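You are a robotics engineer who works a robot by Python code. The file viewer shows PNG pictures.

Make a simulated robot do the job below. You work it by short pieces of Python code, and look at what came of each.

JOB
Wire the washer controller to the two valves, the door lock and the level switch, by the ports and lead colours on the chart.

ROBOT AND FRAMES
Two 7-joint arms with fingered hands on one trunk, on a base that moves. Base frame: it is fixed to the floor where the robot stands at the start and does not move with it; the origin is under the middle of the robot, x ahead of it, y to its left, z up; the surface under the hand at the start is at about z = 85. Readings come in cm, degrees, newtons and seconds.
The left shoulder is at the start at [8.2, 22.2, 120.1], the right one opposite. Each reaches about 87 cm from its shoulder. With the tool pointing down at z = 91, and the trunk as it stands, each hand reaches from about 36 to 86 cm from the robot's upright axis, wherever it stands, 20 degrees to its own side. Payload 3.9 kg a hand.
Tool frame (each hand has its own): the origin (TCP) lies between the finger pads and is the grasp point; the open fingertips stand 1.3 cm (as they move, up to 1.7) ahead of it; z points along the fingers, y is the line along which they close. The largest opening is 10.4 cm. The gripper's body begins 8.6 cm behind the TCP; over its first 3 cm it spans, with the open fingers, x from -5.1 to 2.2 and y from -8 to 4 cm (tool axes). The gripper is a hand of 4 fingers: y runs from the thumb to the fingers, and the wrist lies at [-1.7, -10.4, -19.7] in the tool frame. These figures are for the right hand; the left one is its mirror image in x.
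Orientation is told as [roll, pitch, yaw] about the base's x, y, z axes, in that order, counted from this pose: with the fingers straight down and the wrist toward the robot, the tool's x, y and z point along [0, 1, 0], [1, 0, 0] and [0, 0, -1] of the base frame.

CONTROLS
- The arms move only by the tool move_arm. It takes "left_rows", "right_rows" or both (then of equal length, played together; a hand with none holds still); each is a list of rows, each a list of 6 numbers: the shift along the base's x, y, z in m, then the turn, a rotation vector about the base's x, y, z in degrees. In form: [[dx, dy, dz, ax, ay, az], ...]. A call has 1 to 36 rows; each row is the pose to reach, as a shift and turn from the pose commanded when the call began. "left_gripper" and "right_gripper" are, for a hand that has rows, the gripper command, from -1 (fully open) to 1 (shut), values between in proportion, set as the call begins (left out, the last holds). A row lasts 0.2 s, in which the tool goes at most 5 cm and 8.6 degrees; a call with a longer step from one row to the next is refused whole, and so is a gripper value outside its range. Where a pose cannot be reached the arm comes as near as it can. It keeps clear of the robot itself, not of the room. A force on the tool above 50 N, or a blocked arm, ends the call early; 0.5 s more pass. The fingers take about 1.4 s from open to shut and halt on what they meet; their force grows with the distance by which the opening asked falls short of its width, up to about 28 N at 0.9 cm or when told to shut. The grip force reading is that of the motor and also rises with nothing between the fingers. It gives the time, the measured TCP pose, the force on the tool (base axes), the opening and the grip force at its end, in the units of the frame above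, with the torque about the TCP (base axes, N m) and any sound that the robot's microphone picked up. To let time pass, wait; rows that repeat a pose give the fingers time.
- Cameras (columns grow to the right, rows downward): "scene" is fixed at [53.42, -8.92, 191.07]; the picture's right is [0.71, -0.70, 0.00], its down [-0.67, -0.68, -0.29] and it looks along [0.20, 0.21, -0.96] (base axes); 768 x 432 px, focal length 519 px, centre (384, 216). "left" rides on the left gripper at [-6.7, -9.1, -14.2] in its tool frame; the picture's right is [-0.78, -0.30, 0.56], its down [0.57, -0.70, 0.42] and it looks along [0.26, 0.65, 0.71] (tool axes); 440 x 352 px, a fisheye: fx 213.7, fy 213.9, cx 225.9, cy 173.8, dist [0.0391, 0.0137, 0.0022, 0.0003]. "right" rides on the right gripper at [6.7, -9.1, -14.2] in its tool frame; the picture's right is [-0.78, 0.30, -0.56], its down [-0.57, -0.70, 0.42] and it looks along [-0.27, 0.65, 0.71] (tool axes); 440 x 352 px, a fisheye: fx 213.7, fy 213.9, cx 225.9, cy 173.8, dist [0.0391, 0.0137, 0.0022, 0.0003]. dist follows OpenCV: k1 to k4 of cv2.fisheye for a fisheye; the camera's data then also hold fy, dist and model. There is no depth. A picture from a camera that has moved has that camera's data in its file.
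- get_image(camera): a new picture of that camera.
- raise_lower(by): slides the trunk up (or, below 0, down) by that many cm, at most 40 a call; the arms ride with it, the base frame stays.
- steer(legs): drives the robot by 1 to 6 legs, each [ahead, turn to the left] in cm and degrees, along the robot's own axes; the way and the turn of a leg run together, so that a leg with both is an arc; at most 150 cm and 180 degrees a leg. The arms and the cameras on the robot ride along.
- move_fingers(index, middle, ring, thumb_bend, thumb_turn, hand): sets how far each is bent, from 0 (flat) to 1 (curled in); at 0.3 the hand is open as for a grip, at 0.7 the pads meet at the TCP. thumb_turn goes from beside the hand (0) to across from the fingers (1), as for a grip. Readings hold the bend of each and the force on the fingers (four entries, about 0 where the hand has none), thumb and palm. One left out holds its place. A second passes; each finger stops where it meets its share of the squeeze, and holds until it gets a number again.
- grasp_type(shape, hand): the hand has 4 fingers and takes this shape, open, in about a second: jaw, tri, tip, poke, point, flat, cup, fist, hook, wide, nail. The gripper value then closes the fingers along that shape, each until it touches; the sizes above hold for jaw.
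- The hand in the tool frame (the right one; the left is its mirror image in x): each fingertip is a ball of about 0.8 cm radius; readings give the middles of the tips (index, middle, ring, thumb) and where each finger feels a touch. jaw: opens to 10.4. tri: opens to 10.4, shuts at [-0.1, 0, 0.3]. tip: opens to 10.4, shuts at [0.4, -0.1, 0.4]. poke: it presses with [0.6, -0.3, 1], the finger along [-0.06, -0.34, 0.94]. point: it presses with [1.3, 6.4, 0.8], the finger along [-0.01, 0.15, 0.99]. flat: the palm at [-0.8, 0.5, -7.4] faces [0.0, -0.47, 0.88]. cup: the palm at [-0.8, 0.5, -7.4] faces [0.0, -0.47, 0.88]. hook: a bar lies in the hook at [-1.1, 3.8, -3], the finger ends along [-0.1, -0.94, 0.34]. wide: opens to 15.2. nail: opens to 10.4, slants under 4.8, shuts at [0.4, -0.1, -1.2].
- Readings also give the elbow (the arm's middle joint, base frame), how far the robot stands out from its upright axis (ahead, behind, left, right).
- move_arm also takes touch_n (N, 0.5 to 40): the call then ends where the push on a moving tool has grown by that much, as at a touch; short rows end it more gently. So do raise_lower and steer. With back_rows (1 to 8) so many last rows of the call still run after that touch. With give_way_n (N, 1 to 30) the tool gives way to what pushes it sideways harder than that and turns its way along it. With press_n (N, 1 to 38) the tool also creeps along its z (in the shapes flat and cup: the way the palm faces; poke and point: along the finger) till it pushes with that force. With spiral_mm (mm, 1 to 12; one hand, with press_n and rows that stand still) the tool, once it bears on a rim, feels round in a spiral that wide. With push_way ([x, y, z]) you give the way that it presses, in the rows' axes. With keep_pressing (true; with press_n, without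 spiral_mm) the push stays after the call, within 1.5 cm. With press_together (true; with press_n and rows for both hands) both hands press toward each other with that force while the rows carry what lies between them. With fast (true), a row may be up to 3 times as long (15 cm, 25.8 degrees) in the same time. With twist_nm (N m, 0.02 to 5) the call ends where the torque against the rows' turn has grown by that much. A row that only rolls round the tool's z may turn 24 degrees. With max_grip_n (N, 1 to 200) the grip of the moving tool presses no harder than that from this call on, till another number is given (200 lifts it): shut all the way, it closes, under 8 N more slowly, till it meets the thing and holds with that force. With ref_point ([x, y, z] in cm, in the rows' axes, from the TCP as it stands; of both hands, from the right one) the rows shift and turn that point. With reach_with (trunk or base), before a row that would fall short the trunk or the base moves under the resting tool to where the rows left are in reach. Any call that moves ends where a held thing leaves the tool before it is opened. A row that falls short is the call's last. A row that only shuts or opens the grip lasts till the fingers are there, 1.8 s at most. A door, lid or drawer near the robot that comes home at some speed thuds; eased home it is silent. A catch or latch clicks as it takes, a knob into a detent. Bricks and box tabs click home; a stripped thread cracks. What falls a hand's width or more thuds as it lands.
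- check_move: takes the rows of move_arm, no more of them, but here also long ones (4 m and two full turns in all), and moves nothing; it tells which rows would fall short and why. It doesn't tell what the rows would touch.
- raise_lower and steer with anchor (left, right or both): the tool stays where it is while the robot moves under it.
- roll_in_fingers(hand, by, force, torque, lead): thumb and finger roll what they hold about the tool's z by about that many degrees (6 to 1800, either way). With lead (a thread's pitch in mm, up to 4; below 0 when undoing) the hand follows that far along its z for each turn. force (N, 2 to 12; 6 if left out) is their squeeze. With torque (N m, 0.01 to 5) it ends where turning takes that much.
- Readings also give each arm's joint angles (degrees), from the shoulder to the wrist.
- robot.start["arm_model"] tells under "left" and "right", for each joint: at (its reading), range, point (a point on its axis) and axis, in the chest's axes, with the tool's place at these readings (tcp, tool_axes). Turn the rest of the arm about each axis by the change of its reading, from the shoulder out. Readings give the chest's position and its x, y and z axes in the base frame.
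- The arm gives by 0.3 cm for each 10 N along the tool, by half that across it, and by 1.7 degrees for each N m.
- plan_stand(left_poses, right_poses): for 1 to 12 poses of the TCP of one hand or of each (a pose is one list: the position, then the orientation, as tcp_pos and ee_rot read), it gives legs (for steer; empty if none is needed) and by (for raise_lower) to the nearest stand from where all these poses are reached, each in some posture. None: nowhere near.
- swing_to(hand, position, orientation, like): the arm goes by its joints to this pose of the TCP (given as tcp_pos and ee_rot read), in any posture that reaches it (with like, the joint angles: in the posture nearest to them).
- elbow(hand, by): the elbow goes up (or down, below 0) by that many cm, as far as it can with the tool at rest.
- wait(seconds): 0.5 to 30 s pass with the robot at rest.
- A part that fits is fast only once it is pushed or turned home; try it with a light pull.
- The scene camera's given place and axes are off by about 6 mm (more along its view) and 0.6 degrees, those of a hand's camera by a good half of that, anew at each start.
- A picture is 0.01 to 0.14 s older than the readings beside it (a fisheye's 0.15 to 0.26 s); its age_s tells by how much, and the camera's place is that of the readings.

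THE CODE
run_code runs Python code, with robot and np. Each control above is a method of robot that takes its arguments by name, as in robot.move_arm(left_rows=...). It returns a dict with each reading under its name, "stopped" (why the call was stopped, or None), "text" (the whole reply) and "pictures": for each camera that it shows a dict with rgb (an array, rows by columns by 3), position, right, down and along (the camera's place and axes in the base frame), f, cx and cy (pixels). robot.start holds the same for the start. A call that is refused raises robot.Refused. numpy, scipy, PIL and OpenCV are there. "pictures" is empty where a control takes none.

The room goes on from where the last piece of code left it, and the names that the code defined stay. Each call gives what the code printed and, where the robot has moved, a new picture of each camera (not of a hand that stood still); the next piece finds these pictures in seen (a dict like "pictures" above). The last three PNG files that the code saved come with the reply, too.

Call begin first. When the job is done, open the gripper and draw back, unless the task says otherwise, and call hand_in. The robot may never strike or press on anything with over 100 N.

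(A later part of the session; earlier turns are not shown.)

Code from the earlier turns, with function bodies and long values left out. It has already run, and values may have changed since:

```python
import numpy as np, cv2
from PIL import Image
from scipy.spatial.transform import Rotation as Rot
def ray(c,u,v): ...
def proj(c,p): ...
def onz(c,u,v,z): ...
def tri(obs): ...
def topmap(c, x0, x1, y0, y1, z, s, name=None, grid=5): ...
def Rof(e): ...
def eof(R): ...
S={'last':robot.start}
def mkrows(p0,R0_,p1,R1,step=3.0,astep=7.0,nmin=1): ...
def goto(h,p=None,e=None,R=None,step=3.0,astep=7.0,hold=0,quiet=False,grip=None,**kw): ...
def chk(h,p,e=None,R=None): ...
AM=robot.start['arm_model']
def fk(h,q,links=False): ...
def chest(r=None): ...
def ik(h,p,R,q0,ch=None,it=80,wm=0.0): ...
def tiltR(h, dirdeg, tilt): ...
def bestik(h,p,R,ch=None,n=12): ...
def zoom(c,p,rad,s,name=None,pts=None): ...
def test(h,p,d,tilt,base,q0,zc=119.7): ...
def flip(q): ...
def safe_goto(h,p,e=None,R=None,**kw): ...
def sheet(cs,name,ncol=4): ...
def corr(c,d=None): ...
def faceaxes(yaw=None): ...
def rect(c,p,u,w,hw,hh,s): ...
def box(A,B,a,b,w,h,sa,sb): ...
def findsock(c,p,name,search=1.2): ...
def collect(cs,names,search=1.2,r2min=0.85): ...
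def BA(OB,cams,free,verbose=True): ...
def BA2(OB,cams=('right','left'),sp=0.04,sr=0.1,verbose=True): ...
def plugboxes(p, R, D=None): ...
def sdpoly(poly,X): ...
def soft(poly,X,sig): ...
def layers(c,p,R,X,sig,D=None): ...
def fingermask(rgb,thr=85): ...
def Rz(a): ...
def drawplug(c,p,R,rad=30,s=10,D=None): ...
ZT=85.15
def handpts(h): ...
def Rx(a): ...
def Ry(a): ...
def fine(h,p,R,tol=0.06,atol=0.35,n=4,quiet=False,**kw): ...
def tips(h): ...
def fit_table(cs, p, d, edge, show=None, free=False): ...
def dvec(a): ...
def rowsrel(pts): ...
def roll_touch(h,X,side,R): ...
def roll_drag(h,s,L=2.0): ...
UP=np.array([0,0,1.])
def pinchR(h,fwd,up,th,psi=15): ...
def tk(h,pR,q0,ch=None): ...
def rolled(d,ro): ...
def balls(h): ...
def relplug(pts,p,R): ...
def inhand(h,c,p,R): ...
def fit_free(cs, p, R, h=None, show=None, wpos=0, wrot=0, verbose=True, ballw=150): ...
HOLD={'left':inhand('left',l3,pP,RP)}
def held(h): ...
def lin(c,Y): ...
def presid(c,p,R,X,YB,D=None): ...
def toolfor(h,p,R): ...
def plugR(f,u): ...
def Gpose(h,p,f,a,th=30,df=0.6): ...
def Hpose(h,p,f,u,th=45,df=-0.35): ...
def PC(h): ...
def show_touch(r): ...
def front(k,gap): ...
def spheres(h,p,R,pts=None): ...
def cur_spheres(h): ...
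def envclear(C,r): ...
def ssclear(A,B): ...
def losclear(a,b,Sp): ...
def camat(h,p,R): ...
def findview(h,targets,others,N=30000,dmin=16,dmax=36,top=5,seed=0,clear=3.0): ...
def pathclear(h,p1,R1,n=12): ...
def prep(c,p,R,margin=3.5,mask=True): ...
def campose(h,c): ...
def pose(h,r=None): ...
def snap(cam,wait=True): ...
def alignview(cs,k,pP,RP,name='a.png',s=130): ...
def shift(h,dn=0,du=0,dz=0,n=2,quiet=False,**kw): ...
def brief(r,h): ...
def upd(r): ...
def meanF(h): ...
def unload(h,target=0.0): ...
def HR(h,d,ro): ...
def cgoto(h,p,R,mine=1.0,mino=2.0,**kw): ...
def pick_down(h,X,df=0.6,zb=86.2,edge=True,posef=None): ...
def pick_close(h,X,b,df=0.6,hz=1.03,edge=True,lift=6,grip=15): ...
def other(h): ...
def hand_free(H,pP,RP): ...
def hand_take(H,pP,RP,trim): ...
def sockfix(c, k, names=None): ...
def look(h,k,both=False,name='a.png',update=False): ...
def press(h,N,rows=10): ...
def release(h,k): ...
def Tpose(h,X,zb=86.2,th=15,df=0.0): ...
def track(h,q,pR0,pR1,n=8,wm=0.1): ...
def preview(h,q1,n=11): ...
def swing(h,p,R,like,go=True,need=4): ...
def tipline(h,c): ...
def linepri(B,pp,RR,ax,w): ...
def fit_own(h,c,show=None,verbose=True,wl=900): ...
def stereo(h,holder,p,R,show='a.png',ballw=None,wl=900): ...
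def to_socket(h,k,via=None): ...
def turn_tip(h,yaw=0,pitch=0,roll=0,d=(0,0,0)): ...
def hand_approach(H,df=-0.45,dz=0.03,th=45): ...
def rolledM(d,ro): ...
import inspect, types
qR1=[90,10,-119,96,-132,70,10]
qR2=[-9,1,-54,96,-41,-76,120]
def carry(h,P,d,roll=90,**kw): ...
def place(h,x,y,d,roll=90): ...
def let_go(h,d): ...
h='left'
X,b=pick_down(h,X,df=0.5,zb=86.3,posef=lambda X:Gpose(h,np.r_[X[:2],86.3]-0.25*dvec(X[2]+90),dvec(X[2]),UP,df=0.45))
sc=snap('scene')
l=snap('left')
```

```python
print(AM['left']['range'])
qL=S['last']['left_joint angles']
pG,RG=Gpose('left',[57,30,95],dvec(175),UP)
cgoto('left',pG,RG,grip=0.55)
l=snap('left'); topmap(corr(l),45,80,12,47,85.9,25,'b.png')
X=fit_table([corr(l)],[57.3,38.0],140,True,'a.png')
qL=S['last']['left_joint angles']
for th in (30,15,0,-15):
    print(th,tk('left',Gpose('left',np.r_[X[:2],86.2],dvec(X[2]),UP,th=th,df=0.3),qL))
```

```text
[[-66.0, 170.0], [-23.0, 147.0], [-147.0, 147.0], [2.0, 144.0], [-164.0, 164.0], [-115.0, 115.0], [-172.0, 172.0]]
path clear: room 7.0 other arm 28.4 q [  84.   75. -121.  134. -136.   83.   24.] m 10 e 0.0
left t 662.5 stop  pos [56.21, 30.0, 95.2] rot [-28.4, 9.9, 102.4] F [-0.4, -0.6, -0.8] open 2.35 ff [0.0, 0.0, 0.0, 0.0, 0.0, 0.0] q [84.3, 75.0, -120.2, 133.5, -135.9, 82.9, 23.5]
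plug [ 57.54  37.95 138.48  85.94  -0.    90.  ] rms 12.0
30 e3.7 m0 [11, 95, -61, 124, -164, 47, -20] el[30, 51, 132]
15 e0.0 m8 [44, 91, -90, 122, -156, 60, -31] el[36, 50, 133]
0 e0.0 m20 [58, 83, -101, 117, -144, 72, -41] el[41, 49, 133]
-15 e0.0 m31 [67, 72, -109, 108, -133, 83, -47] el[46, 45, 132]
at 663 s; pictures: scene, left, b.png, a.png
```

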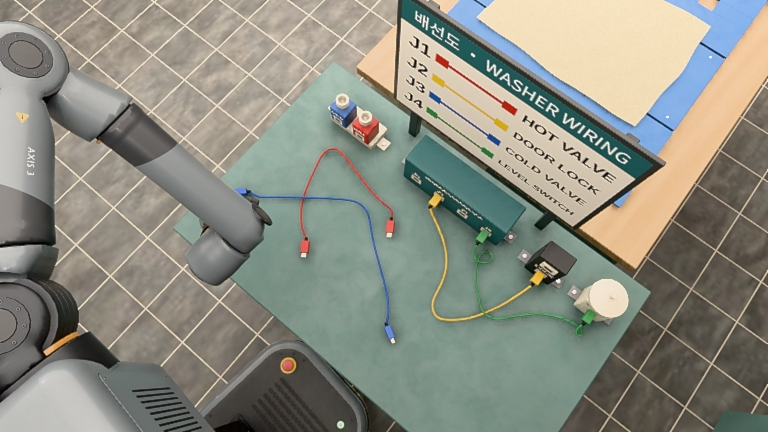

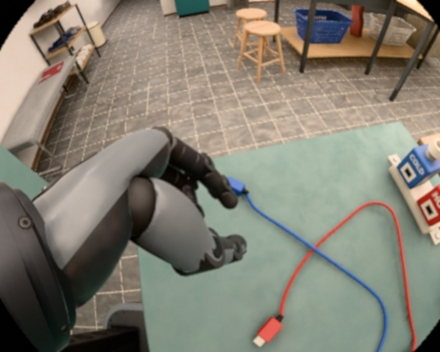

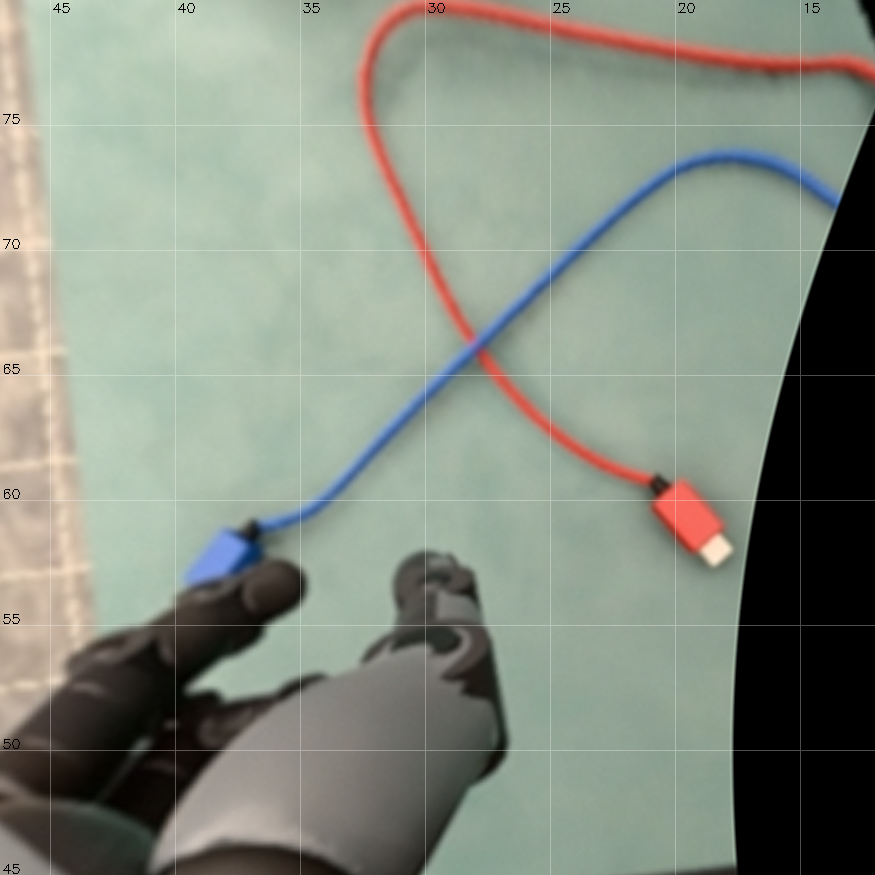

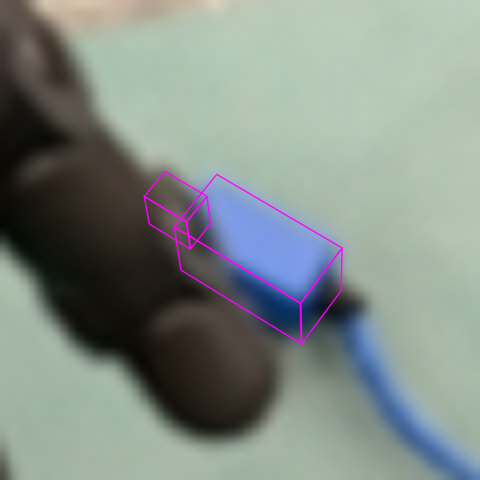

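```python
h='left'
for (x,y,d) in [(54,3,235),(54,3,220),(55,4,235)]:
    print(tk('left',Gpose('left',[x,y,86.2],dvec(d),UP,th=5,df=0.2),[74,10,-95,72,-88,99,64]))
pf=lambda X:Gpose('left',np.r_[X[:2],86.2],dvec(X[2]),UP,th=5,df=0.2)
pG,RG=pf(X)
cgoto(h,pG+[0,0,6]+dvec(X[2])*1.0,RG)
l=snap(h); X=fit_table([corr(l)],X,X[2],True,'b.png')
X,b=pick_down(h,X,posef=pf)
```

```text
e0.0 m32 [68, 24, -99, 77, -77, 83, 49] el[56, 26, 123]
e0.0 m30 [72, 21, -103, 77, -79, 85, 40] el[56, 24, 124]
e0.0 m32 [68, 26, -99, 76, -77, 83, 47] el[56, 27, 123]
path clear: room 6.0 other arm 41.7 q [  95.   88. -138.  126. -141.   63.  -33.] m 9 e 0.0
left t 664.8 stop  pos [56.26, 38.82, 92.47] rot [-4.4, 1.9, 68.6] F [-0.3, 0.5, 0.3] open 2.35 ff [0.0, 0.0, 0.1, 0.0, 0.0, 0.0] q [84.3, 92.8, -124.9, 126.4, -141.1, 65.9, -37.7]
plug [ 57.3   38.   141.91  85.94  -0.05  90.  ] rms 6.9
plug [ 57.52  37.88 142.43  85.94  -0.01  90.02] rms 7.2
left t 669.5 stop  pos [56.91, 38.16, 86.46] rot [-4.6, 1.9, 72.4] F [0.5, 0.4, -1.0] open 2.35 ff [0.0, 0.0, 0.0, 0.1, 0.0, 0.0] q [75.0, 79.3, -122.0, 116.3, -141.8, 65.2, -26.7]
plug [ 57.44  37.96 143.01  85.94  -0.08  89.98] rms 7.4
balls (f,l,height) [[0.45, -1.82, 0.89], [-0.04, 2.1, 1.16]] [0.0, 0.0, 0.0, 0.1, 0.0, 0.0]
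at 670 s; pictures: scene, left, b.png, a.png
```

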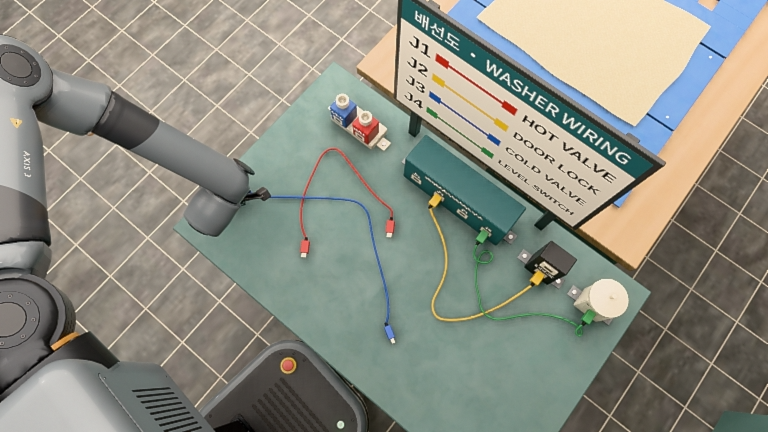

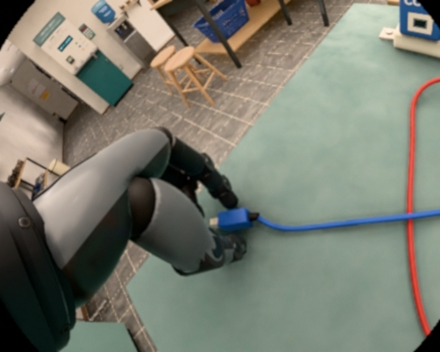

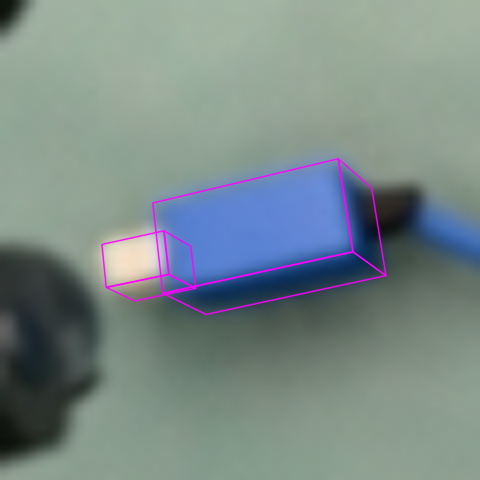

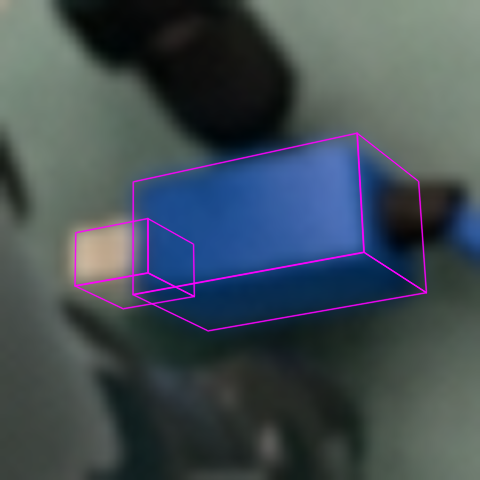

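```python
pick_close('left',X,b,df=0.2,hz=1.05,lift=6)
carry('left',[61,24,104],175)
carry('left',[58,10,101],215)
r=place('left',55,3,235)
let_go('left',235)
l=snap('left'); XB2=fit_table([corr(l)],[55,3],235,True,'a.png')
for (x,y,d) in [(59,19,215),(64,15,240),(64,17,240)]:
    print((x,y,d),'| R1',tk('right',Gpose('right',[x,y,86.2],dvec(d),UP),qR1),'| R2',tk('right',Gpose('right',[x,y,86.2],dvec(d),UP),qR2))
```

```text
closed 0.88 [13.8, 0.0, 0.1, 0.1, 13.9, 0.0] None
own fit: moved [-0.1  -0.01  0.13] turned [ 0.7 -0.2 -1.6] tip moved [-0.1  -0.07  0.13] tips [[0.14, 0.2, 1.01], [0.42, 0.31, -1.28]]
None [14.1, 0.1, 0.1, 0.1, 14.1, 0.0]
own fit: moved [-0.01 -0.1  -0.22] turned [  1.6 -12.7   1.5] tip moved [-0.07 -0.06  0.26] tips [[0.42, 0.33, 1.16], [-0.04, 0.37, -1.09]]
balls in plug [[0.42, 0.33, 1.16], [-0.04, 0.37, -1.09]]
path clear: room 7.2 other arm 38.0 q [  90.   67. -102.  112.  -92.  100.    0.] m 15 e 0.0
left t 679.7 stop  pos [60.2, 23.84, 104.63] rot [-5.7, -0.2, 117.3] F [0.3, -0.4, -0.4] open 0.88 ff [14.0, 0.0, 0.0, 0.0, 14.0, 0.0] q [90.5, 66.6, -102.3, 112.8, -91.6, 100.8, 1.0]
path clear: room 15.2 other arm 28.3 q [ 83.  44. -96.  94. -69.  96.  42.] m 19 e 0.0
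left t 682.6 stop  pos [57.63, 9.59, 101.3] rot [-5.4, 0.0, 157.4] F [-1.0, -0.1, 0.6] open 0.88 ff [14.0, 0.0, 0.1, 0.0, 14.0, 0.0] q [83.5, 43.8, -96.9, 94.5, -68.3, 95.7, 42.1]
path clear: room 2.6 other arm 28.3 q [  71.   28. -100.   78.  -68.   81.   56.] m 34 e 0.0
left t 688.4 stop  pos [54.56, 2.42, 86.45] rot [-5.7, 0.1, 177.3] F [-0.7, -0.7, 1.5] open 0.88 ff [15.1, 0.1, 0.0, 0.0, 14.8, 0.0] q [68.8, 25.8, -100.9, 74.2, -69.2, 79.6, 54.0]
plug z -0.1 balls z [1.04 1.16]
plug [ 54.84   2.99 244.12  85.94  -0.06  90.01] rms 5.6
(59, 19, 215) | R1 e0.0 m5 [83, -18, -107, 60, -119, 85, 9] el[51, -5, 125] | R2 e0.5 m0 [5, -23, -67, 62, -41, -95, 155] el[30, -8, 107]
(64, 15, 240) | R1 e0.0 m22 [89, -1, -113, 79, -128, 68, -2] el[56, -11, 129] | R2 e0.0 m15 [4, -8, -61, 81, -36, -79, 126] el[30, -16, 104]
(64, 17, 240) | R1 e0.0 m19 [88, -4, -112, 75, -127, 69, -4] el[55, -10, 128] | R2 e0.0 m13 [7, -10, -63, 77, -34, -80, 129] el[32, -15, 104]
at 693 s; pictures: scene, left, a.png
```

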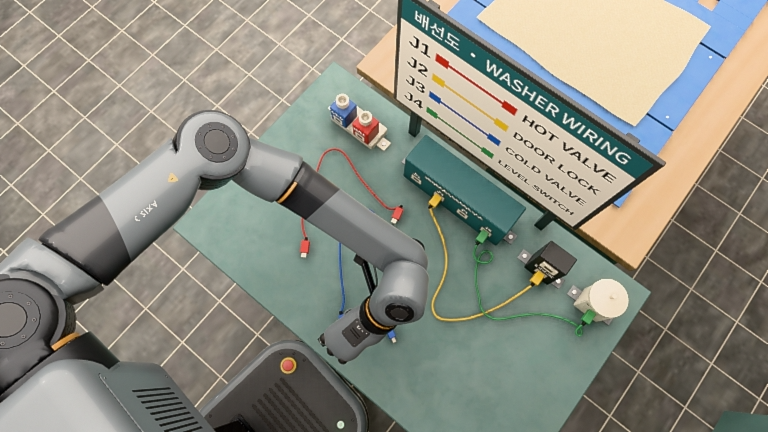

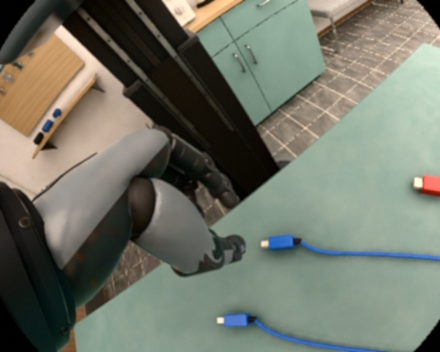

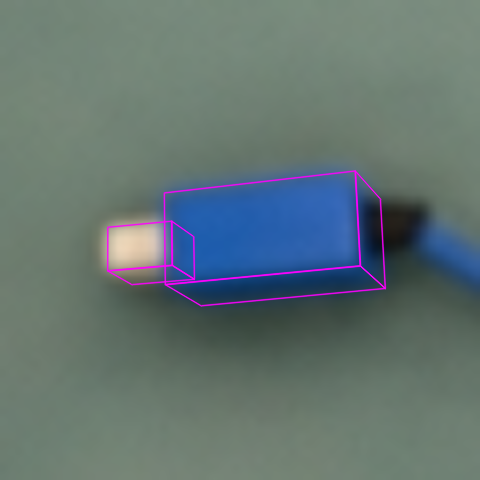

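```python
pG,RG=Gpose('left',[59.2,19.4,86.2],dvec(215),UP)
cgoto('left',pG+[0,0,7]+dvec(215)*3,RG,grip=0.55)
l=snap('left'); X=fit_table([corr(l)],[59.2,19.4],215,True,'a.png')
topmap(corr(l),45,88,-10,38,85.6,20,'b.png')
sc=snap('scene'); topmap(sc,42,92,-15,48,85.6,15,'c.png')
```

```text
path clear: room 7.0 other arm 25.9 q [  87.   38. -114.  105.  -93.   86.   58.] m 29 e 0.0
left t 695.1 stop  pos [56.23, 16.92, 93.43] rot [-28.3, 9.9, 142.2] F [0.2, 0.6, -0.1] open 2.45 ff [0.1, 0.1, 0.1, 0.1, 0.1, 0.0] q [86.6, 38.3, -113.6, 104.8, -93.1, 86.6, 57.5]
plug [ 59.24  19.39 217.89  85.94   0.06  91.72] rms 16.4
at 696 s; pictures: scene, left, a.png, b.png, c.png
```

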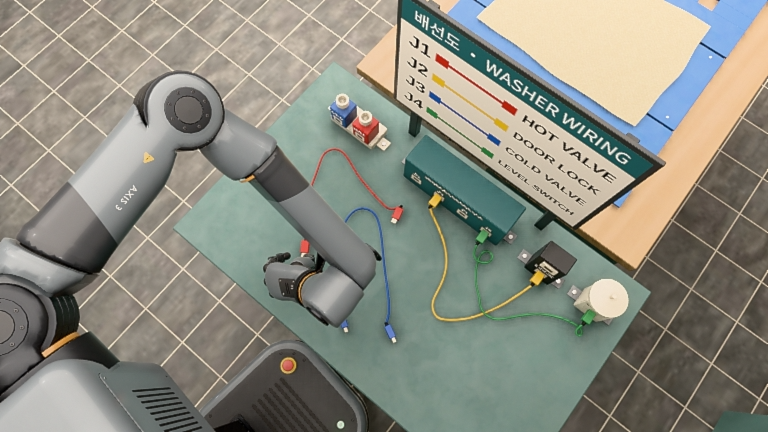

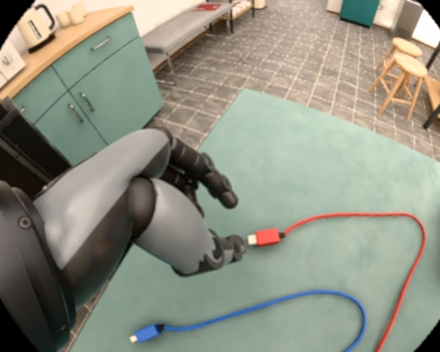

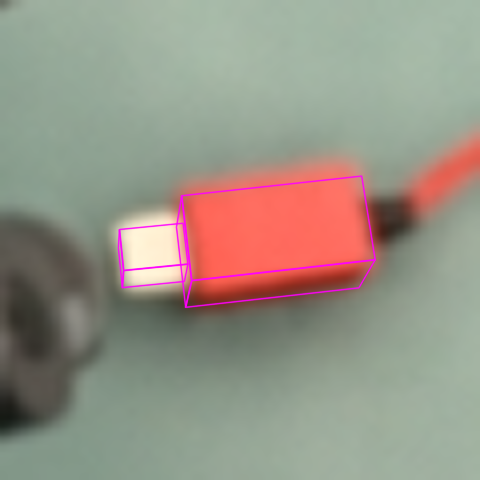

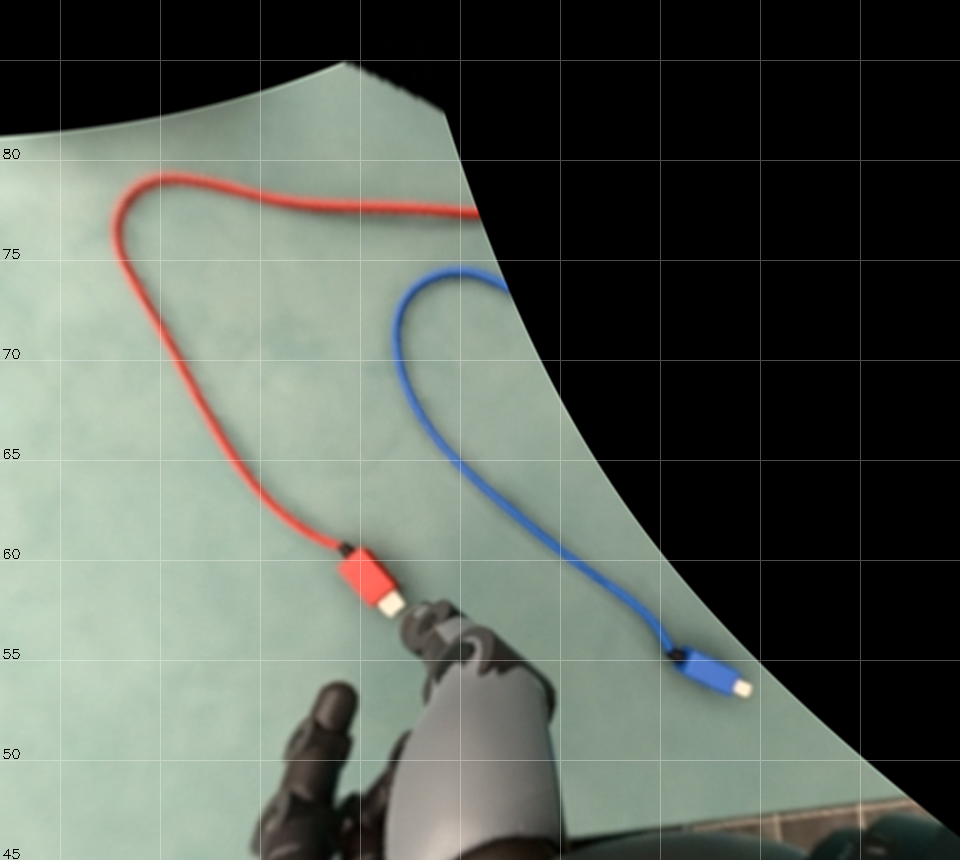

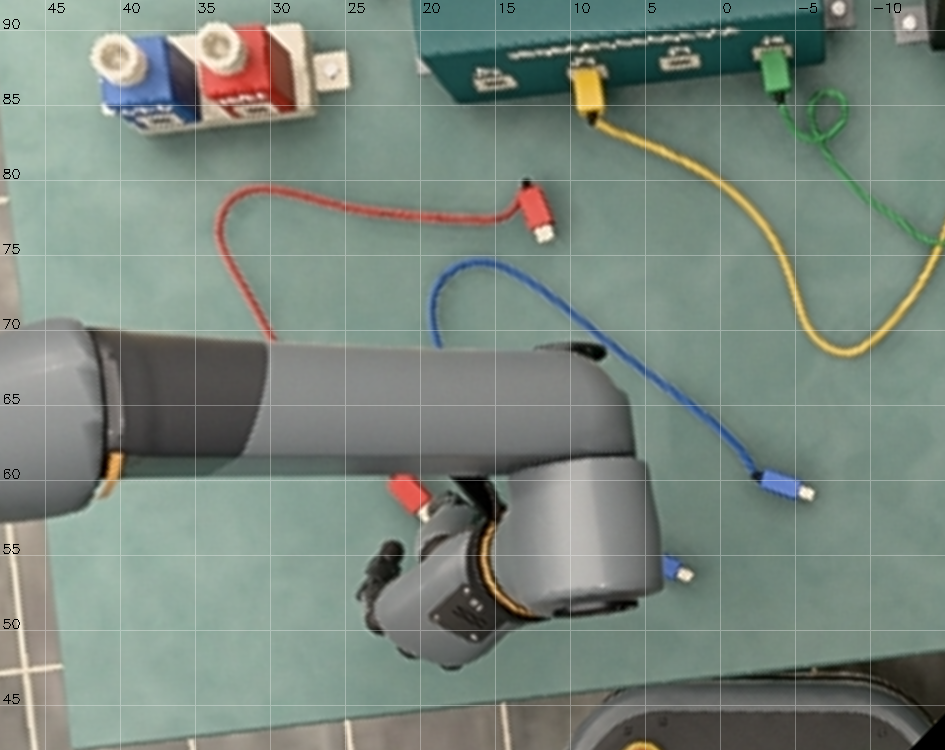

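```python
XR1=fit_table([corr(l)],[59.2,19.4],218,False,'a.png')
qH=[55,59,-71,89,-75,65,-116]; qI=[92,26,-108,57,-110,83,-18]
for d in (218,240,260,280,300):
    for th in (45,35):
        pR=Hpose('left',np.r_[XR1[:2],86.1],dvec(d),UP,th=th,df=-0.4)
        print(d,th,tk('left',pR,qH),'|',tk('left',pR,[20,40,-40,60,-60,60,-150]))
```

```text
plug [ 59.18  19.51 220.65  85.77  -0.02  -0.01] rms 6.7
218 45 e15.1 m0 [4, 40, -16, 74, -89, 75, -172] el[32, 40, 110] | e15.1 m0 [4, 40, -16, 74, -89, 75, -172] el[32, 40, 110]
218 35 e14.5 m0 [1, 47, -21, 84, -89, 64, -172] el[30, 43, 112] | e14.5 m0 [1, 47, -21, 84, -89, 64, -172] el[30, 43, 112]
240 45 e9.5 m0 [-11, 42, -11, 87, -90, 58, -172] el[24, 41, 110] | e9.5 m0 [-11, 42, -11, 87, -90, 58, -172] el[24, 41, 110]
240 35 e7.0 m0 [-9, 55, -22, 96, -90, 42, -172] el[25, 45, 114] | e7.0 m0 [-9, 55, -22, 96, -90, 42, -172] el[25, 45, 114]
260 45 e2.9 m0 [-20, 50, -16, 98, -89, 34, -172] el[20, 44, 113] | e2.9 m0 [-20, 50, -16, 98, -89, 34, -172] el[20, 44, 113]
260 35 e0.0 m36 [22, 83, -69, 108, -118, 7, -120] el[34, 50, 127] | e0.0 m37 [18, 82, -65, 107, -113, 7, -127] el[33, 50, 126]
280 45 e0.0 m34 [-19, 65, -25, 110, -130, 15, -114] el[22, 48, 119] | e0.0 m35 [-20, 63, -24, 109, -128, 16, -117] el[22, 48, 118]
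280 35 e0.0 m17 [-20, 61, -20, 117, -147, 31, -105] el[21, 47, 117] | e0.0 m19 [-23, 56, -16, 116, -145, 33, -112] el[20, 46, 116]
300 45 e0.0 m10 [-37, 27, -4, 118, -154, 32, -116] el[11, 34, 110] | e0.0 m13 [-38, 23, -2, 117, -151, 32, -122] el[10, 32, 110]
300 35 e6.8 m0 [-14, 63, -30, 127, -164, 50, -61] el[24, 47, 118] | e2.4 m0 [-34, 27, -6, 124, -164, 46, -109] el[12, 34, 109]
at 696 s; pictures: a.png
```

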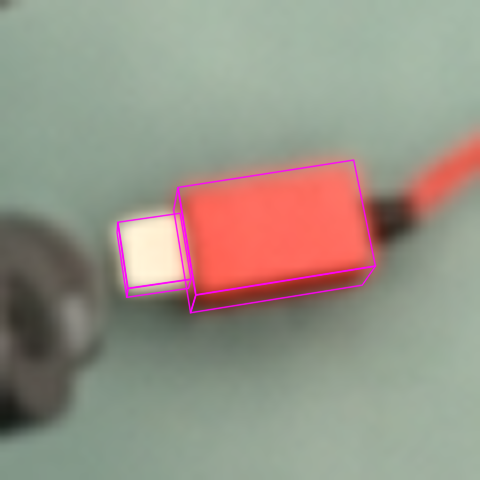

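```python
rng=np.random.default_rng(0); rg=np.array(AM['left']['range'])
def search(h,pR,n=24):
    rg=np.array(AM[h]['range']); out=[]
    for i in range(n):
        q0=rg[:,0]+(rg[:,1]-rg[:,0])*(0.1+0.8*rng.random(7))
        q,e,m,pts=ik(h,pR[0],pR[1],q0,it=60,wm=0.15)
        if e<0.1 and not any(np.abs(q-o[0]).max()<25 for o in out): out.append((q,m,pts[3]))
    for q,m,el in sorted(out,key=lambda o:-o[1])[:5]: print('   m%.0f'%m,np.round(q).astype(int).tolist(),np.round(el).astype(int).tolist())
for th in (40,30):
    print('th',th); search('left',Hpose('left',np.r_[XR1[:2],86.1],dvec(220.6),UP,th=th,df=-0.4))
qT=[55,70,-85,95,-100,40,-90]
for (x,y) in [(64,20),(68,22),(66,28),(72,26)]:
    for d in (270,290,310):
        print((x,y,d),tk('left',Hpose('left',[x,y,86.1],dvec(d),UP,th=42,df=-0.4),qT))
```

```text
th 40
   m49 [45, 75, -98, 92, -19, 30, 120] [41, 48, 127]
   m39 [-5, 37, -12, 105, 76, -74, -9] [27, 39, 108]
   m38 [22, 72, -56, 106, 111, -39, -11] [36, 48, 123]
   m33 [21, 69, -63, 87, -49, 41, 139] [36, 48, 121]
   m23 [-3, 34, -6, 83, -101, 76, 149] [28, 38, 108]
th 30
   m44 [47, 78, -101, 100, -23, 18, 119] [40, 48, 129]
   m32 [-10, 28, -8, 112, 60, -76, -11] [24, 36, 106]
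   m24 [-8, 27, 1, 92, -114, 76, 148] [25, 36, 106]
   m4 [87, -19, 139, 95, -50, -88, -100] [53, 8, 126]
   m4 [90, 59, -143, 96, -142, -22, -93] [52, 39, 137]
(64, 20, 270) e0.0 m44 [27, 79, -73, 100, -113, 2, -113] el[36, 49, 126]
(64, 20, 290) e0.0 m16 [-18, 52, -17, 111, -148, 31, -101] el[22, 44, 114]
(64, 20, 310) e10.2 m0 [17, 72, -61, 124, -164, 56, -25] el[34, 49, 122]
(68, 22, 270) e0.0 m41 [57, 76, -106, 93, -116, -7, -96] el[43, 47, 130]
(68, 22, 290) e0.0 m21 [-7, 59, -25, 104, -143, 27, -96] el[27, 47, 116]
(68, 22, 310) e6.1 m0 [7, 67, -44, 116, -164, 49, -40] el[32, 48, 119]
(66, 28, 270) e0.0 m31 [63, 80, -116, 92, -128, -15, -83] el[42, 48, 132]
(66, 28, 290) e0.0 m35 [-10, 70, -27, 101, -129, 16, -102] el[26, 49, 121]
(66, 28, 310) e0.0 m0 [-21, 53, -12, 112, -164, 38, -74] el[20, 45, 115]
(72, 26, 270) e0.0 m0 [0, 52, -22, 80, -87, 32, -172] el[30, 44, 113]
(72, 26, 290) e0.0 m33 [7, 68, -39, 94, -131, 19, -97] el[32, 48, 120]
(72, 26, 310) e0.9 m0 [3, 63, -34, 106, -164, 41, -54] el[31, 47, 118]
at 696 s; pictures: none, as the robot has not moved
```

```python
pn,Rn=Hpose('right',[0,0,0],[1,0,0],UP,th=45,df=-0.45)
pp,RR=pn+Rn@HOLD['right'][0],Rn@HOLD['right'][1]
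print('last H hold rel nominal',np.round(pp,2),np.round(Rot.from_matrix(RR).as_euler('ZYX',degrees=True),1))
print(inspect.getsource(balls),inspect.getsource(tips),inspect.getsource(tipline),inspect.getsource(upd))
print('balls now in tool',np.round((balls('left')-pose('left')[0])@pose('left')[1],2))
qP=[45,75,-98,92,-19,30,120]
seq=[([59.2,19.5,86.1],220.6),([59.2,19.5,96],220.6),([62,22,97],250),([65,24,97],280),([68,26,97],310),([70,27,96],340),([72,27.3,95],366.8),(front('hot',1),366.8)]
q=np.array(qP,float); prev=None
for P_,d in seq:
    pR=Hpose('left',P_,dvec(d),UP,th=42,df=-0.4)
    if prev is None: q,e,m,pts=ik('left',*pR,q,wm=0.1)
    else: q,e,m,pts=track('left',q,prev,pR)
    prev=pR; print(d,'e%.1f m%.0f'%(e,m),np.round(q).astype(int).tolist(),np.round(pts[3]).astype(int).tolist())
```

```text
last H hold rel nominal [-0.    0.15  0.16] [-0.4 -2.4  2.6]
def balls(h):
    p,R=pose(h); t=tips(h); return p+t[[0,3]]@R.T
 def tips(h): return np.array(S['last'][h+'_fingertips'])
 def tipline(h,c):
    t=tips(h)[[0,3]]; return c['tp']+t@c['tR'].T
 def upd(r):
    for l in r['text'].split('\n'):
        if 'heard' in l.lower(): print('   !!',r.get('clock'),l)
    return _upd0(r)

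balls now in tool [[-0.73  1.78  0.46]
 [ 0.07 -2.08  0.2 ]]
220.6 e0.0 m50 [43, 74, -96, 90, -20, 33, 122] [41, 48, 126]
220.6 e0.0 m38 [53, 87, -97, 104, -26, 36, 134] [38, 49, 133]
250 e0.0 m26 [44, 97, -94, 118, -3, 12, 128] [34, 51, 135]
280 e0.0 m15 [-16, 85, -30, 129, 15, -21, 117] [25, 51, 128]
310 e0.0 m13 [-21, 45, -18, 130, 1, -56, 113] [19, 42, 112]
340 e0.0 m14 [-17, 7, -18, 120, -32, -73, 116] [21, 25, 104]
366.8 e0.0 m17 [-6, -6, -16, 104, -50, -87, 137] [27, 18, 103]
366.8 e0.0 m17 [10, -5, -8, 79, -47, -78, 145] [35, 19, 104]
at 696 s; pictures: none, as the robot has not moved
```

```python
qL=S['last']['left_joint angles']
for th in (5,-10):
    print('G pick',th,tk('left',Gpose('left',[78,11.5,86.1],dvec(200),UP,th=th,df=0.1),qL))
    for d in (250,270):
        print('G place',th,d,tk('left',Gpose('left',[75.5,8,86.1],dvec(d),UP,th=th,df=0.1),qL))
for d in (240,255,270):
    pR=Hpose('left',[75.5,8,86.1],dvec(d),UP,th=42,df=-0.4)
    print('H',d,tk('left',pR,qP),'|',tk('left',pR,qT))
pG,RG=Gpose('left',[78,11.5,86.1],dvec(200),UP,th=5,df=0.1)
cgoto('left',pG+[0,0,7]+dvec(200)*3,RG,grip=0.5)
l=snap('left'); Image.fromarray(l['rgb']).resize((1100,880),Image.LANCZOS).save('a.png')
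topmap(corr(l),65,88,0,25,85.8,35,'b.png')
```

```text
G pick 5 e0.0 m16 [72, 6, -98, 18, -93, 95, -21] el[55, 17, 122]
G place 5 250 e5.3 m0 [79, 6, -147, 22, -10, 90, 14] el[56, 17, 124]
G place 5 270 e2.2 m0 [68, 3, -125, 2, -29, 96, 28] el[54, 17, 119]
G pick -10 e17.9 m0 [66, -8, -122, 2, -67, 106, -48] el[51, 11, 118]
G place -10 250 e11.9 m0 [69, 3, -147, 2, 5, 103, 1] el[54, 17, 119]
G place -10 270 e6.7 m0 [68, 7, -147, 7, 11, 95, 15] el[54, 20, 119]
H 240 e0.0 m37 [62, 51, -110, 77, 12, 16, 125] el[51, 39, 125] | e5.9 m0 [25, 34, -35, 62, -89, 48, -172] el[42, 36, 111]
H 255 e0.0 m53 [48, 56, -91, 91, 31, -7, 103] el[47, 42, 122] | e0.0 m9 [29, 47, -54, 74, -86, 26, -163] el[42, 40, 115]
H 270 e0.0 m47 [25, 50, -64, 97, 18, -26, 105] el[40, 42, 114] | e0.0 m39 [40, 55, -69, 84, -125, 18, -101] el[45, 42, 119]
path clear: room 6.9 other arm 31.2 q [  83.   21. -106.   49.  -81.   96.   -7.] m 19 e 0.0
left t 697.9 stop  pos [74.69, 10.09, 93.39] rot [-4.6, 2.0, 130.0] F [0.2, 0.0, -0.3] open 2.65 ff [0.0, 0.0, 0.1, 0.0, 0.0, 0.0] q [82.8, 21.6, -104.9, 49.6, -81.1, 95.9, -6.3]
at 698 s; pictures: scene, left, a.png, b.png
```

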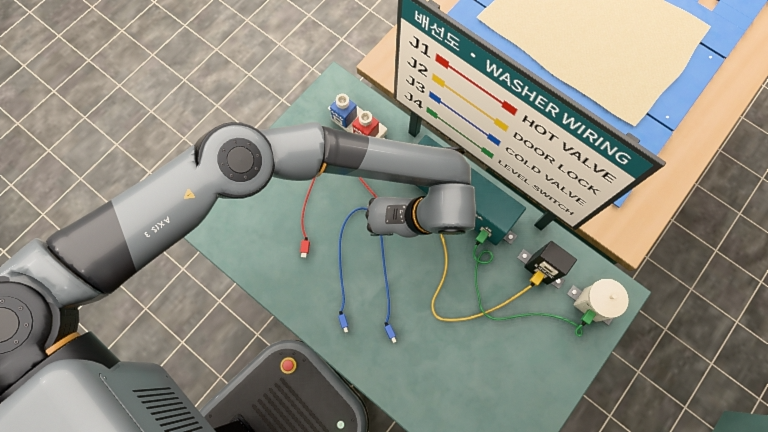

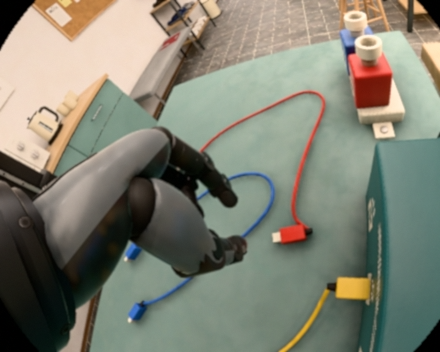

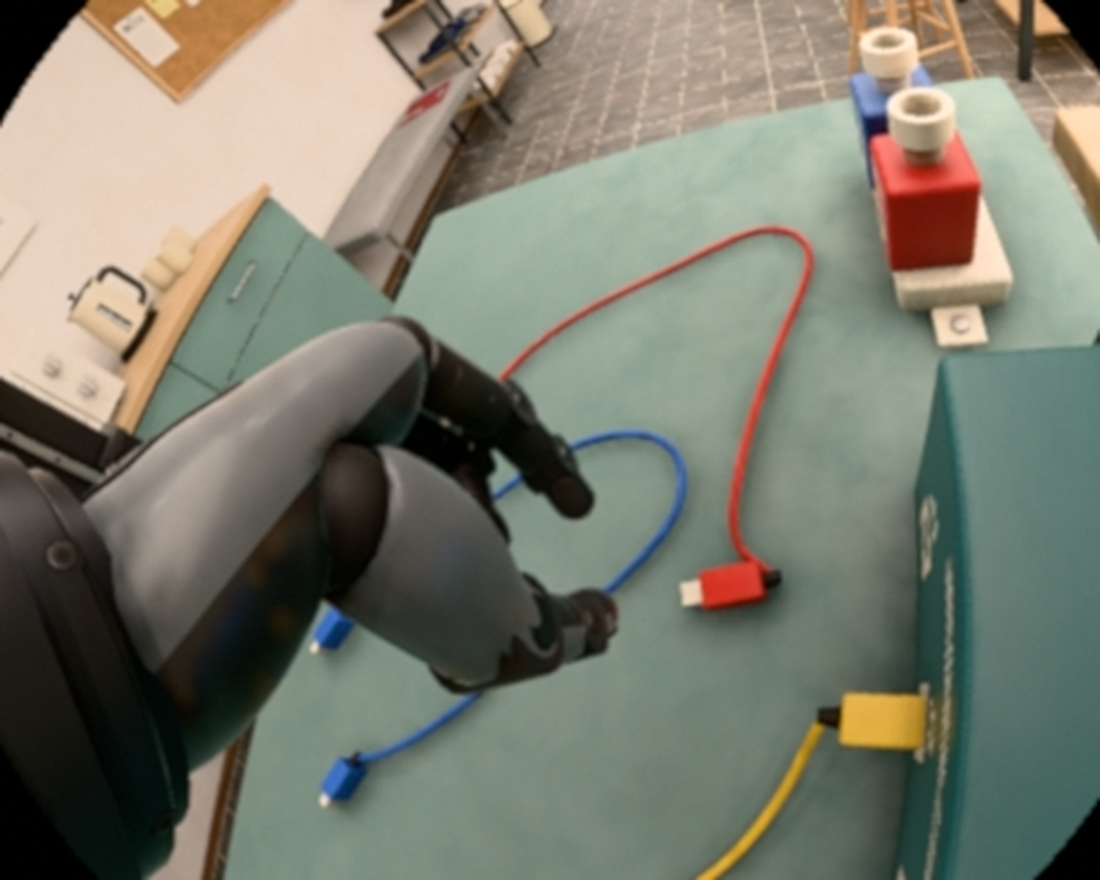

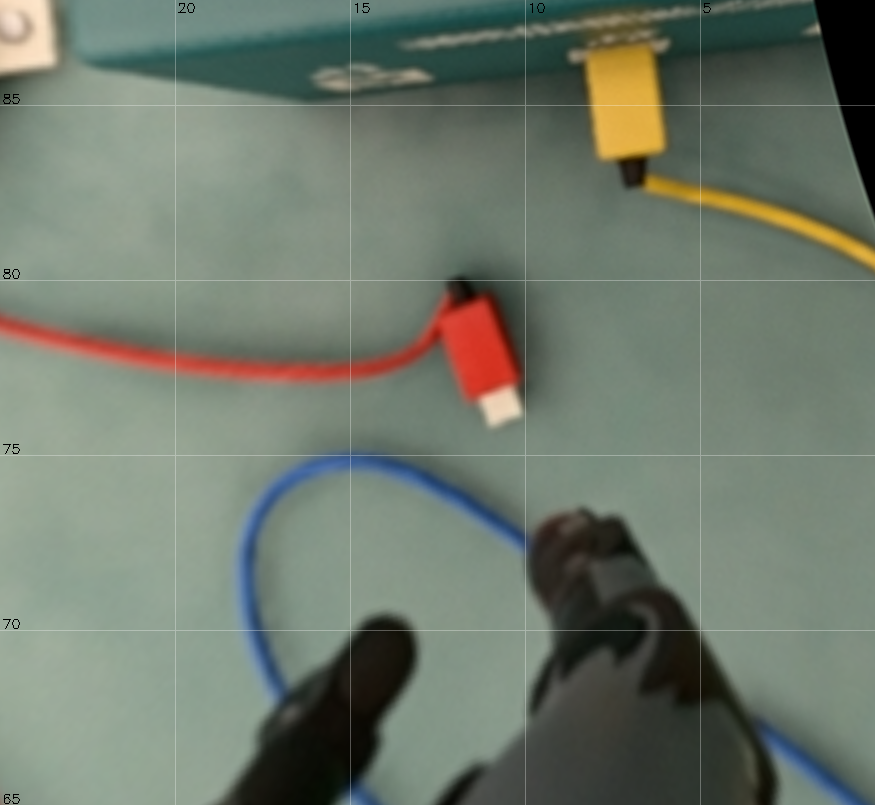

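```python
X=fit_table([corr(l)],[78,11.3],200,False,'a.png')
qL=S['last']['left_joint angles']; cp,cR=chest()
for dz in (0,-7):
  ch=(cp+[0,0,dz],cR)
  for th in (30,20):
    print(dz,'G pick',th,tk('left',Gpose('left',np.r_[X[:2],86.1],dvec(X[2]),UP,th=th,df=0.5),qL,ch))
    for (x,y,d) in [(76,9,245),(76,9,260),(74,8,260)]:
        pR=Gpose('left',[x,y,86.1],dvec(d),UP,th=th,df=0.5); q,e,m,pts=ik('left',*pR,qL,ch,wm=0.15)
        print('   place',(x,y,d),'e%.1f m%.0f'%(e,m),np.round(q).astype(int).tolist(),'room %.1f'%envclear(*spheres('left',*pR,pts)))
```

```text
plug [ 78.17  11.3  201.42  85.76  -0.02   0.01] rms 8.5
0 G pick 30 e0.0 m29 [76, 14, -106, 46, -103, 86, 15] el[56, 20, 125]
   place (76, 9, 245) e2.9 m11 [63, -1, -50, 17, -141, 104, 32] room -0.1
   place (76, 9, 260) e13.4 m0 [82, 0, -147, 22, -12, 91, 39] room -0.1
   place (74, 8, 260) e12.1 m0 [72, -8, -147, 2, -17, 100, 39] room -0.1
0 G pick 20 e0.0 m27 [75, 13, -103, 39, -97, 88, 3] el[56, 20, 124]
   place (76, 9, 245) e3.3 m0 [71, -5, -147, 2, -29, 98, 20] room -0.1
   place (76, 9, 260) e9.9 m0 [81, 3, -147, 22, -10, 90, 32] room -0.1
   place (74, 8, 260) e2.3 m3 [79, 3, -144, 22, -23, 89, 36] room -0.1
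-7 G pick 30 e0.0 m26 [85, 21, -108, 59, -96, 89, 18] el[58, 22, 123]
   place (76, 9, 245) e0.0 m11 [77, 2, -98, 16, -85, 104, 33] room -0.1
   place (76, 9, 260) e2.3 m0 [86, 2, -147, 22, -25, 97, 41] room -0.1
   place (74, 8, 260) e0.3 m0 [75, -5, -98, 2, -79, 106, 39] room -0.1
-7 G pick 20 e0.0 m24 [84, 21, -106, 53, -90, 91, 6] el[58, 22, 123]
   place (76, 9, 245) e0.0 m13 [77, 7, -98, 21, -77, 102, 28] room -0.1
   place (76, 9, 260) e0.3 m2 [76, 1, -118, 4, -51, 104, 32] room -0.1
   place (74, 8, 260) e0.0 m14 [76, 9, -98, 23, -69, 101, 42] room -0.1
at 698 s; pictures: a.png
```

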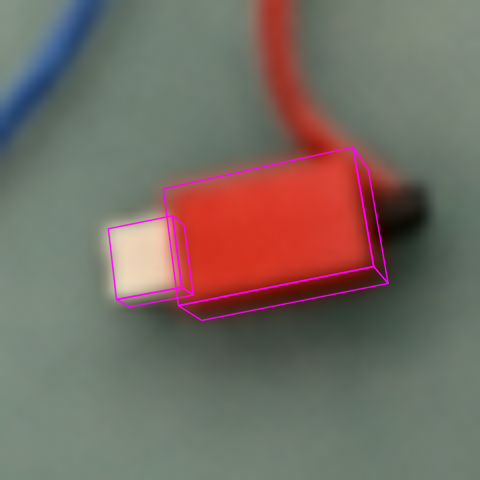

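```python
h='left'
pf=lambda X:Gpose('left',np.r_[X[:2],86.2],dvec(X[2]),UP,th=20,df=0.55)
pG,RG=pf(X)
cgoto(h,pG+[0,0,15]+dvec(200)*2,RG,grip=0.52)
r=upd(robot.raise_lower(by=-8)); S['cp']={}; print(r['stopped'],pose('left')[0],pose('right')[0],chest()[0])
cgoto(h,pG+[0,0,5]+dvec(200)*1,RG)
l=snap(h); X=fit_table([corr(l)],X,X[2],False,'b.png')
X,b=pick_down(h,X,edge=False,posef=pf)
```

```text
path clear: room 7.6 other arm 27.9 q [  93.   29. -105.   67.  -85.   96.   11.] m 19 e 0.0
left t 699.4 stop  pos [75.67, 10.15, 101.59] rot [-19.2, 6.7, 130.3] F [0.6, 0.0, 0.1] open 2.65 ff [0.0, 0.0, 0.1, 0.0, 0.0, 0.0] q [93.2, 28.7, -104.8, 66.6, -85.2, 96.5, 10.6]
None [75.65 10.13 93.66] [ 61.89 -38.09 104.07] [ 19.79  -0.01 124.06]
path clear: room 5.0 other arm 28.0 q [  92.   27. -107.   63.  -85.   94.    9.] m 21 e 0.0
left t 701.7 stop  pos [76.28, 10.5, 91.29] rot [-19.0, 6.5, 130.3] F [-0.1, 0.3, -0.3] open 2.65 ff [0.1, 0.0, 0.0, 0.0, 0.0, 0.1] q [91.6, 26.4, -107.0, 62.9, -85.0, 94.2, 9.1]
plug [ 78.34  11.42 201.07  85.76   0.03   0.  ] rms 9.6
plug [ 78.25  11.38 201.69  85.76  -0.02  -0.02] rms 10.0
left t 706.2 stop  pos [77.25, 11.03, 86.64] rot [-19.2, 6.8, 130.5] F [0.1, -0.3, 0.2] open 2.65 ff [0.0, 0.0, 0.0, 0.0, 0.0, 0.1] q [86.7, 21.8, -108.4, 54.9, -86.8, 90.9, 7.1]
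plug [ 78.43  11.46 201.96  85.76   0.01   0.02] rms 9.5
balls (f,l,height) [[0.95, -2.16, 1.07], [0.5, 2.03, 1.49]] [0.0, 0.1, 0.1, 0.0, 0.0, 0.0]
at 707 s; pictures: scene, right, left, b.png, a.png
```

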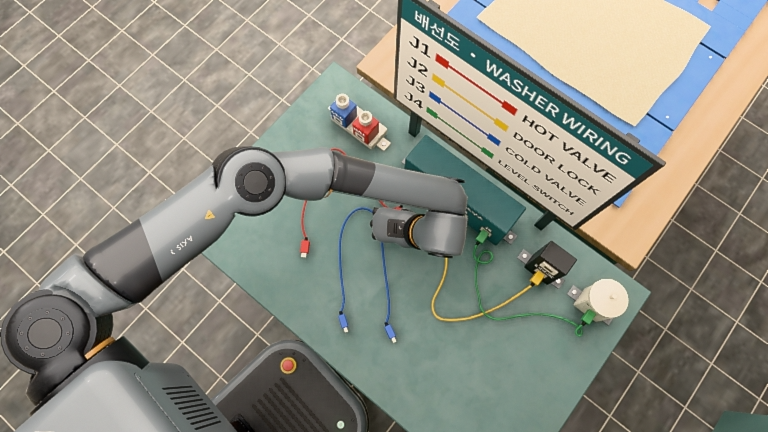

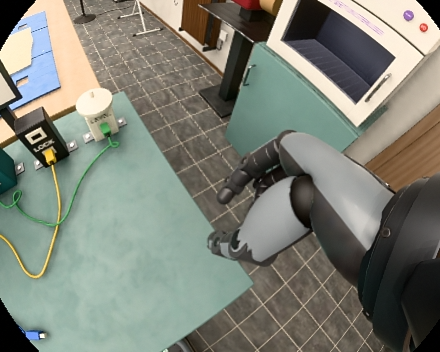

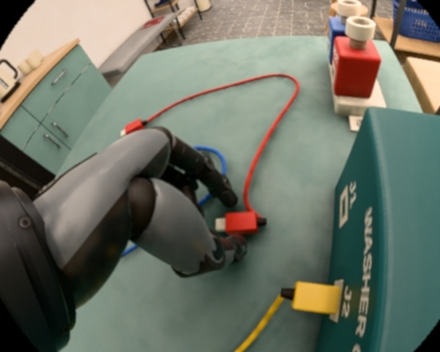

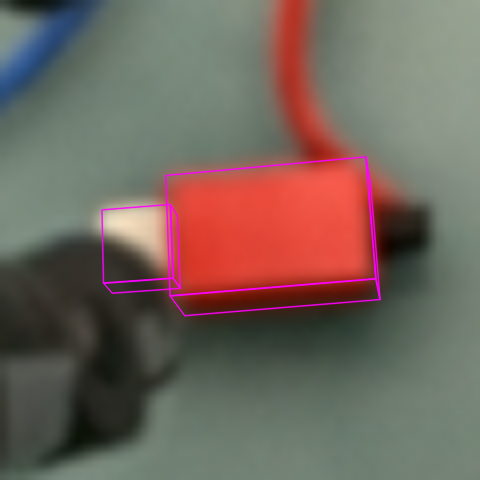

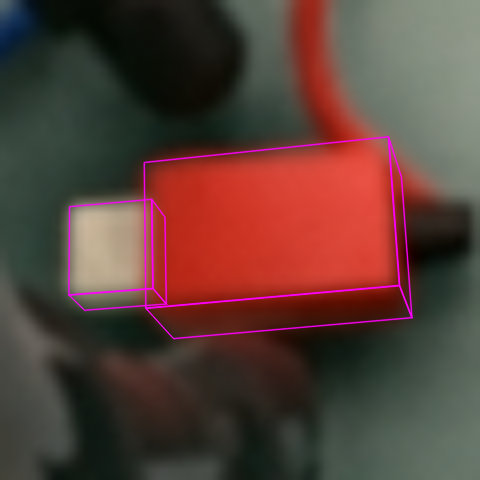

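```python
h='left'
def bl(h,X): return (balls(h)-np.r_[X[:2],ZT])@Rz(X[2])
def level(h,X,deg,df,hz):
    b=bl(h,X); m=b.mean(0); d=Rz(X[2])@np.array([df-m[0],0.05*np.sign(b[1,1])-m[1],hz-m[2]]); ctr=balls(h).mean(0)-pose(h)[0]
    r=upd(robot.move_arm(**{h+'_rows':[list(np.r_[d/100*t,dvec(X[2])*deg*t]) for t in (.25,.5,.75,1)]},ref_point=list(map(float,ctr)),touch_n=3)); brief(r,h)
    upd(robot.wait(seconds=0.5)); b=bl(h,X); print('balls',np.round(b,2).tolist(),S['last'][h+'_finger forces']); return b
b=level(h,X,-4,0.5,0.95)
pick_close(h,X,b,df=0.5,hz=0.92,edge=False,lift=2.5)
```

```text
left t 708.0 stop  pos [77.44, 10.83, 86.26] rot [-20.2, 2.9, 130.5] F [-0.5, 0.3, 0.3] open 2.65 ff [0.0, 0.1, 0.0, 0.0, 0.2, 0.0] q [86.0, 17.5, -109.5, 48.6, -86.9, 94.2, 4.6]
balls [[0.84, -1.88, 0.94], [0.39, 2.33, 1.07]] [0.1, 0.1, 0.1, 0.0, 0.0, 0.0]
closed 1.09 [12.3, 0.1, 0.0, 0.1, 15.4, 0.0] None
own fit: moved [ 0.14 -0.01  0.03] turned [-0.6  1.  -2.9] tip moved [ 0.14 -0.12 -0.01] tips [[0.37, -1.47, 0.4], [0.3, 1.26, 0.4]]
None [6.2, 0.1, 0.1, 0.0, 6.1, 0.0]
own fit: moved [-0.07 -0.06  0.  ] turned [-0.7  0.4  3.7] tip moved [-0.07  0.08 -0.01] tips [[0.47, -1.52, 0.45], [0.35, 1.32, 0.36]]
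balls in plug [[0.47, -1.52, 0.45], [0.35, 1.32, 0.36]]
at 714 s; pictures: scene, left, a.png
```

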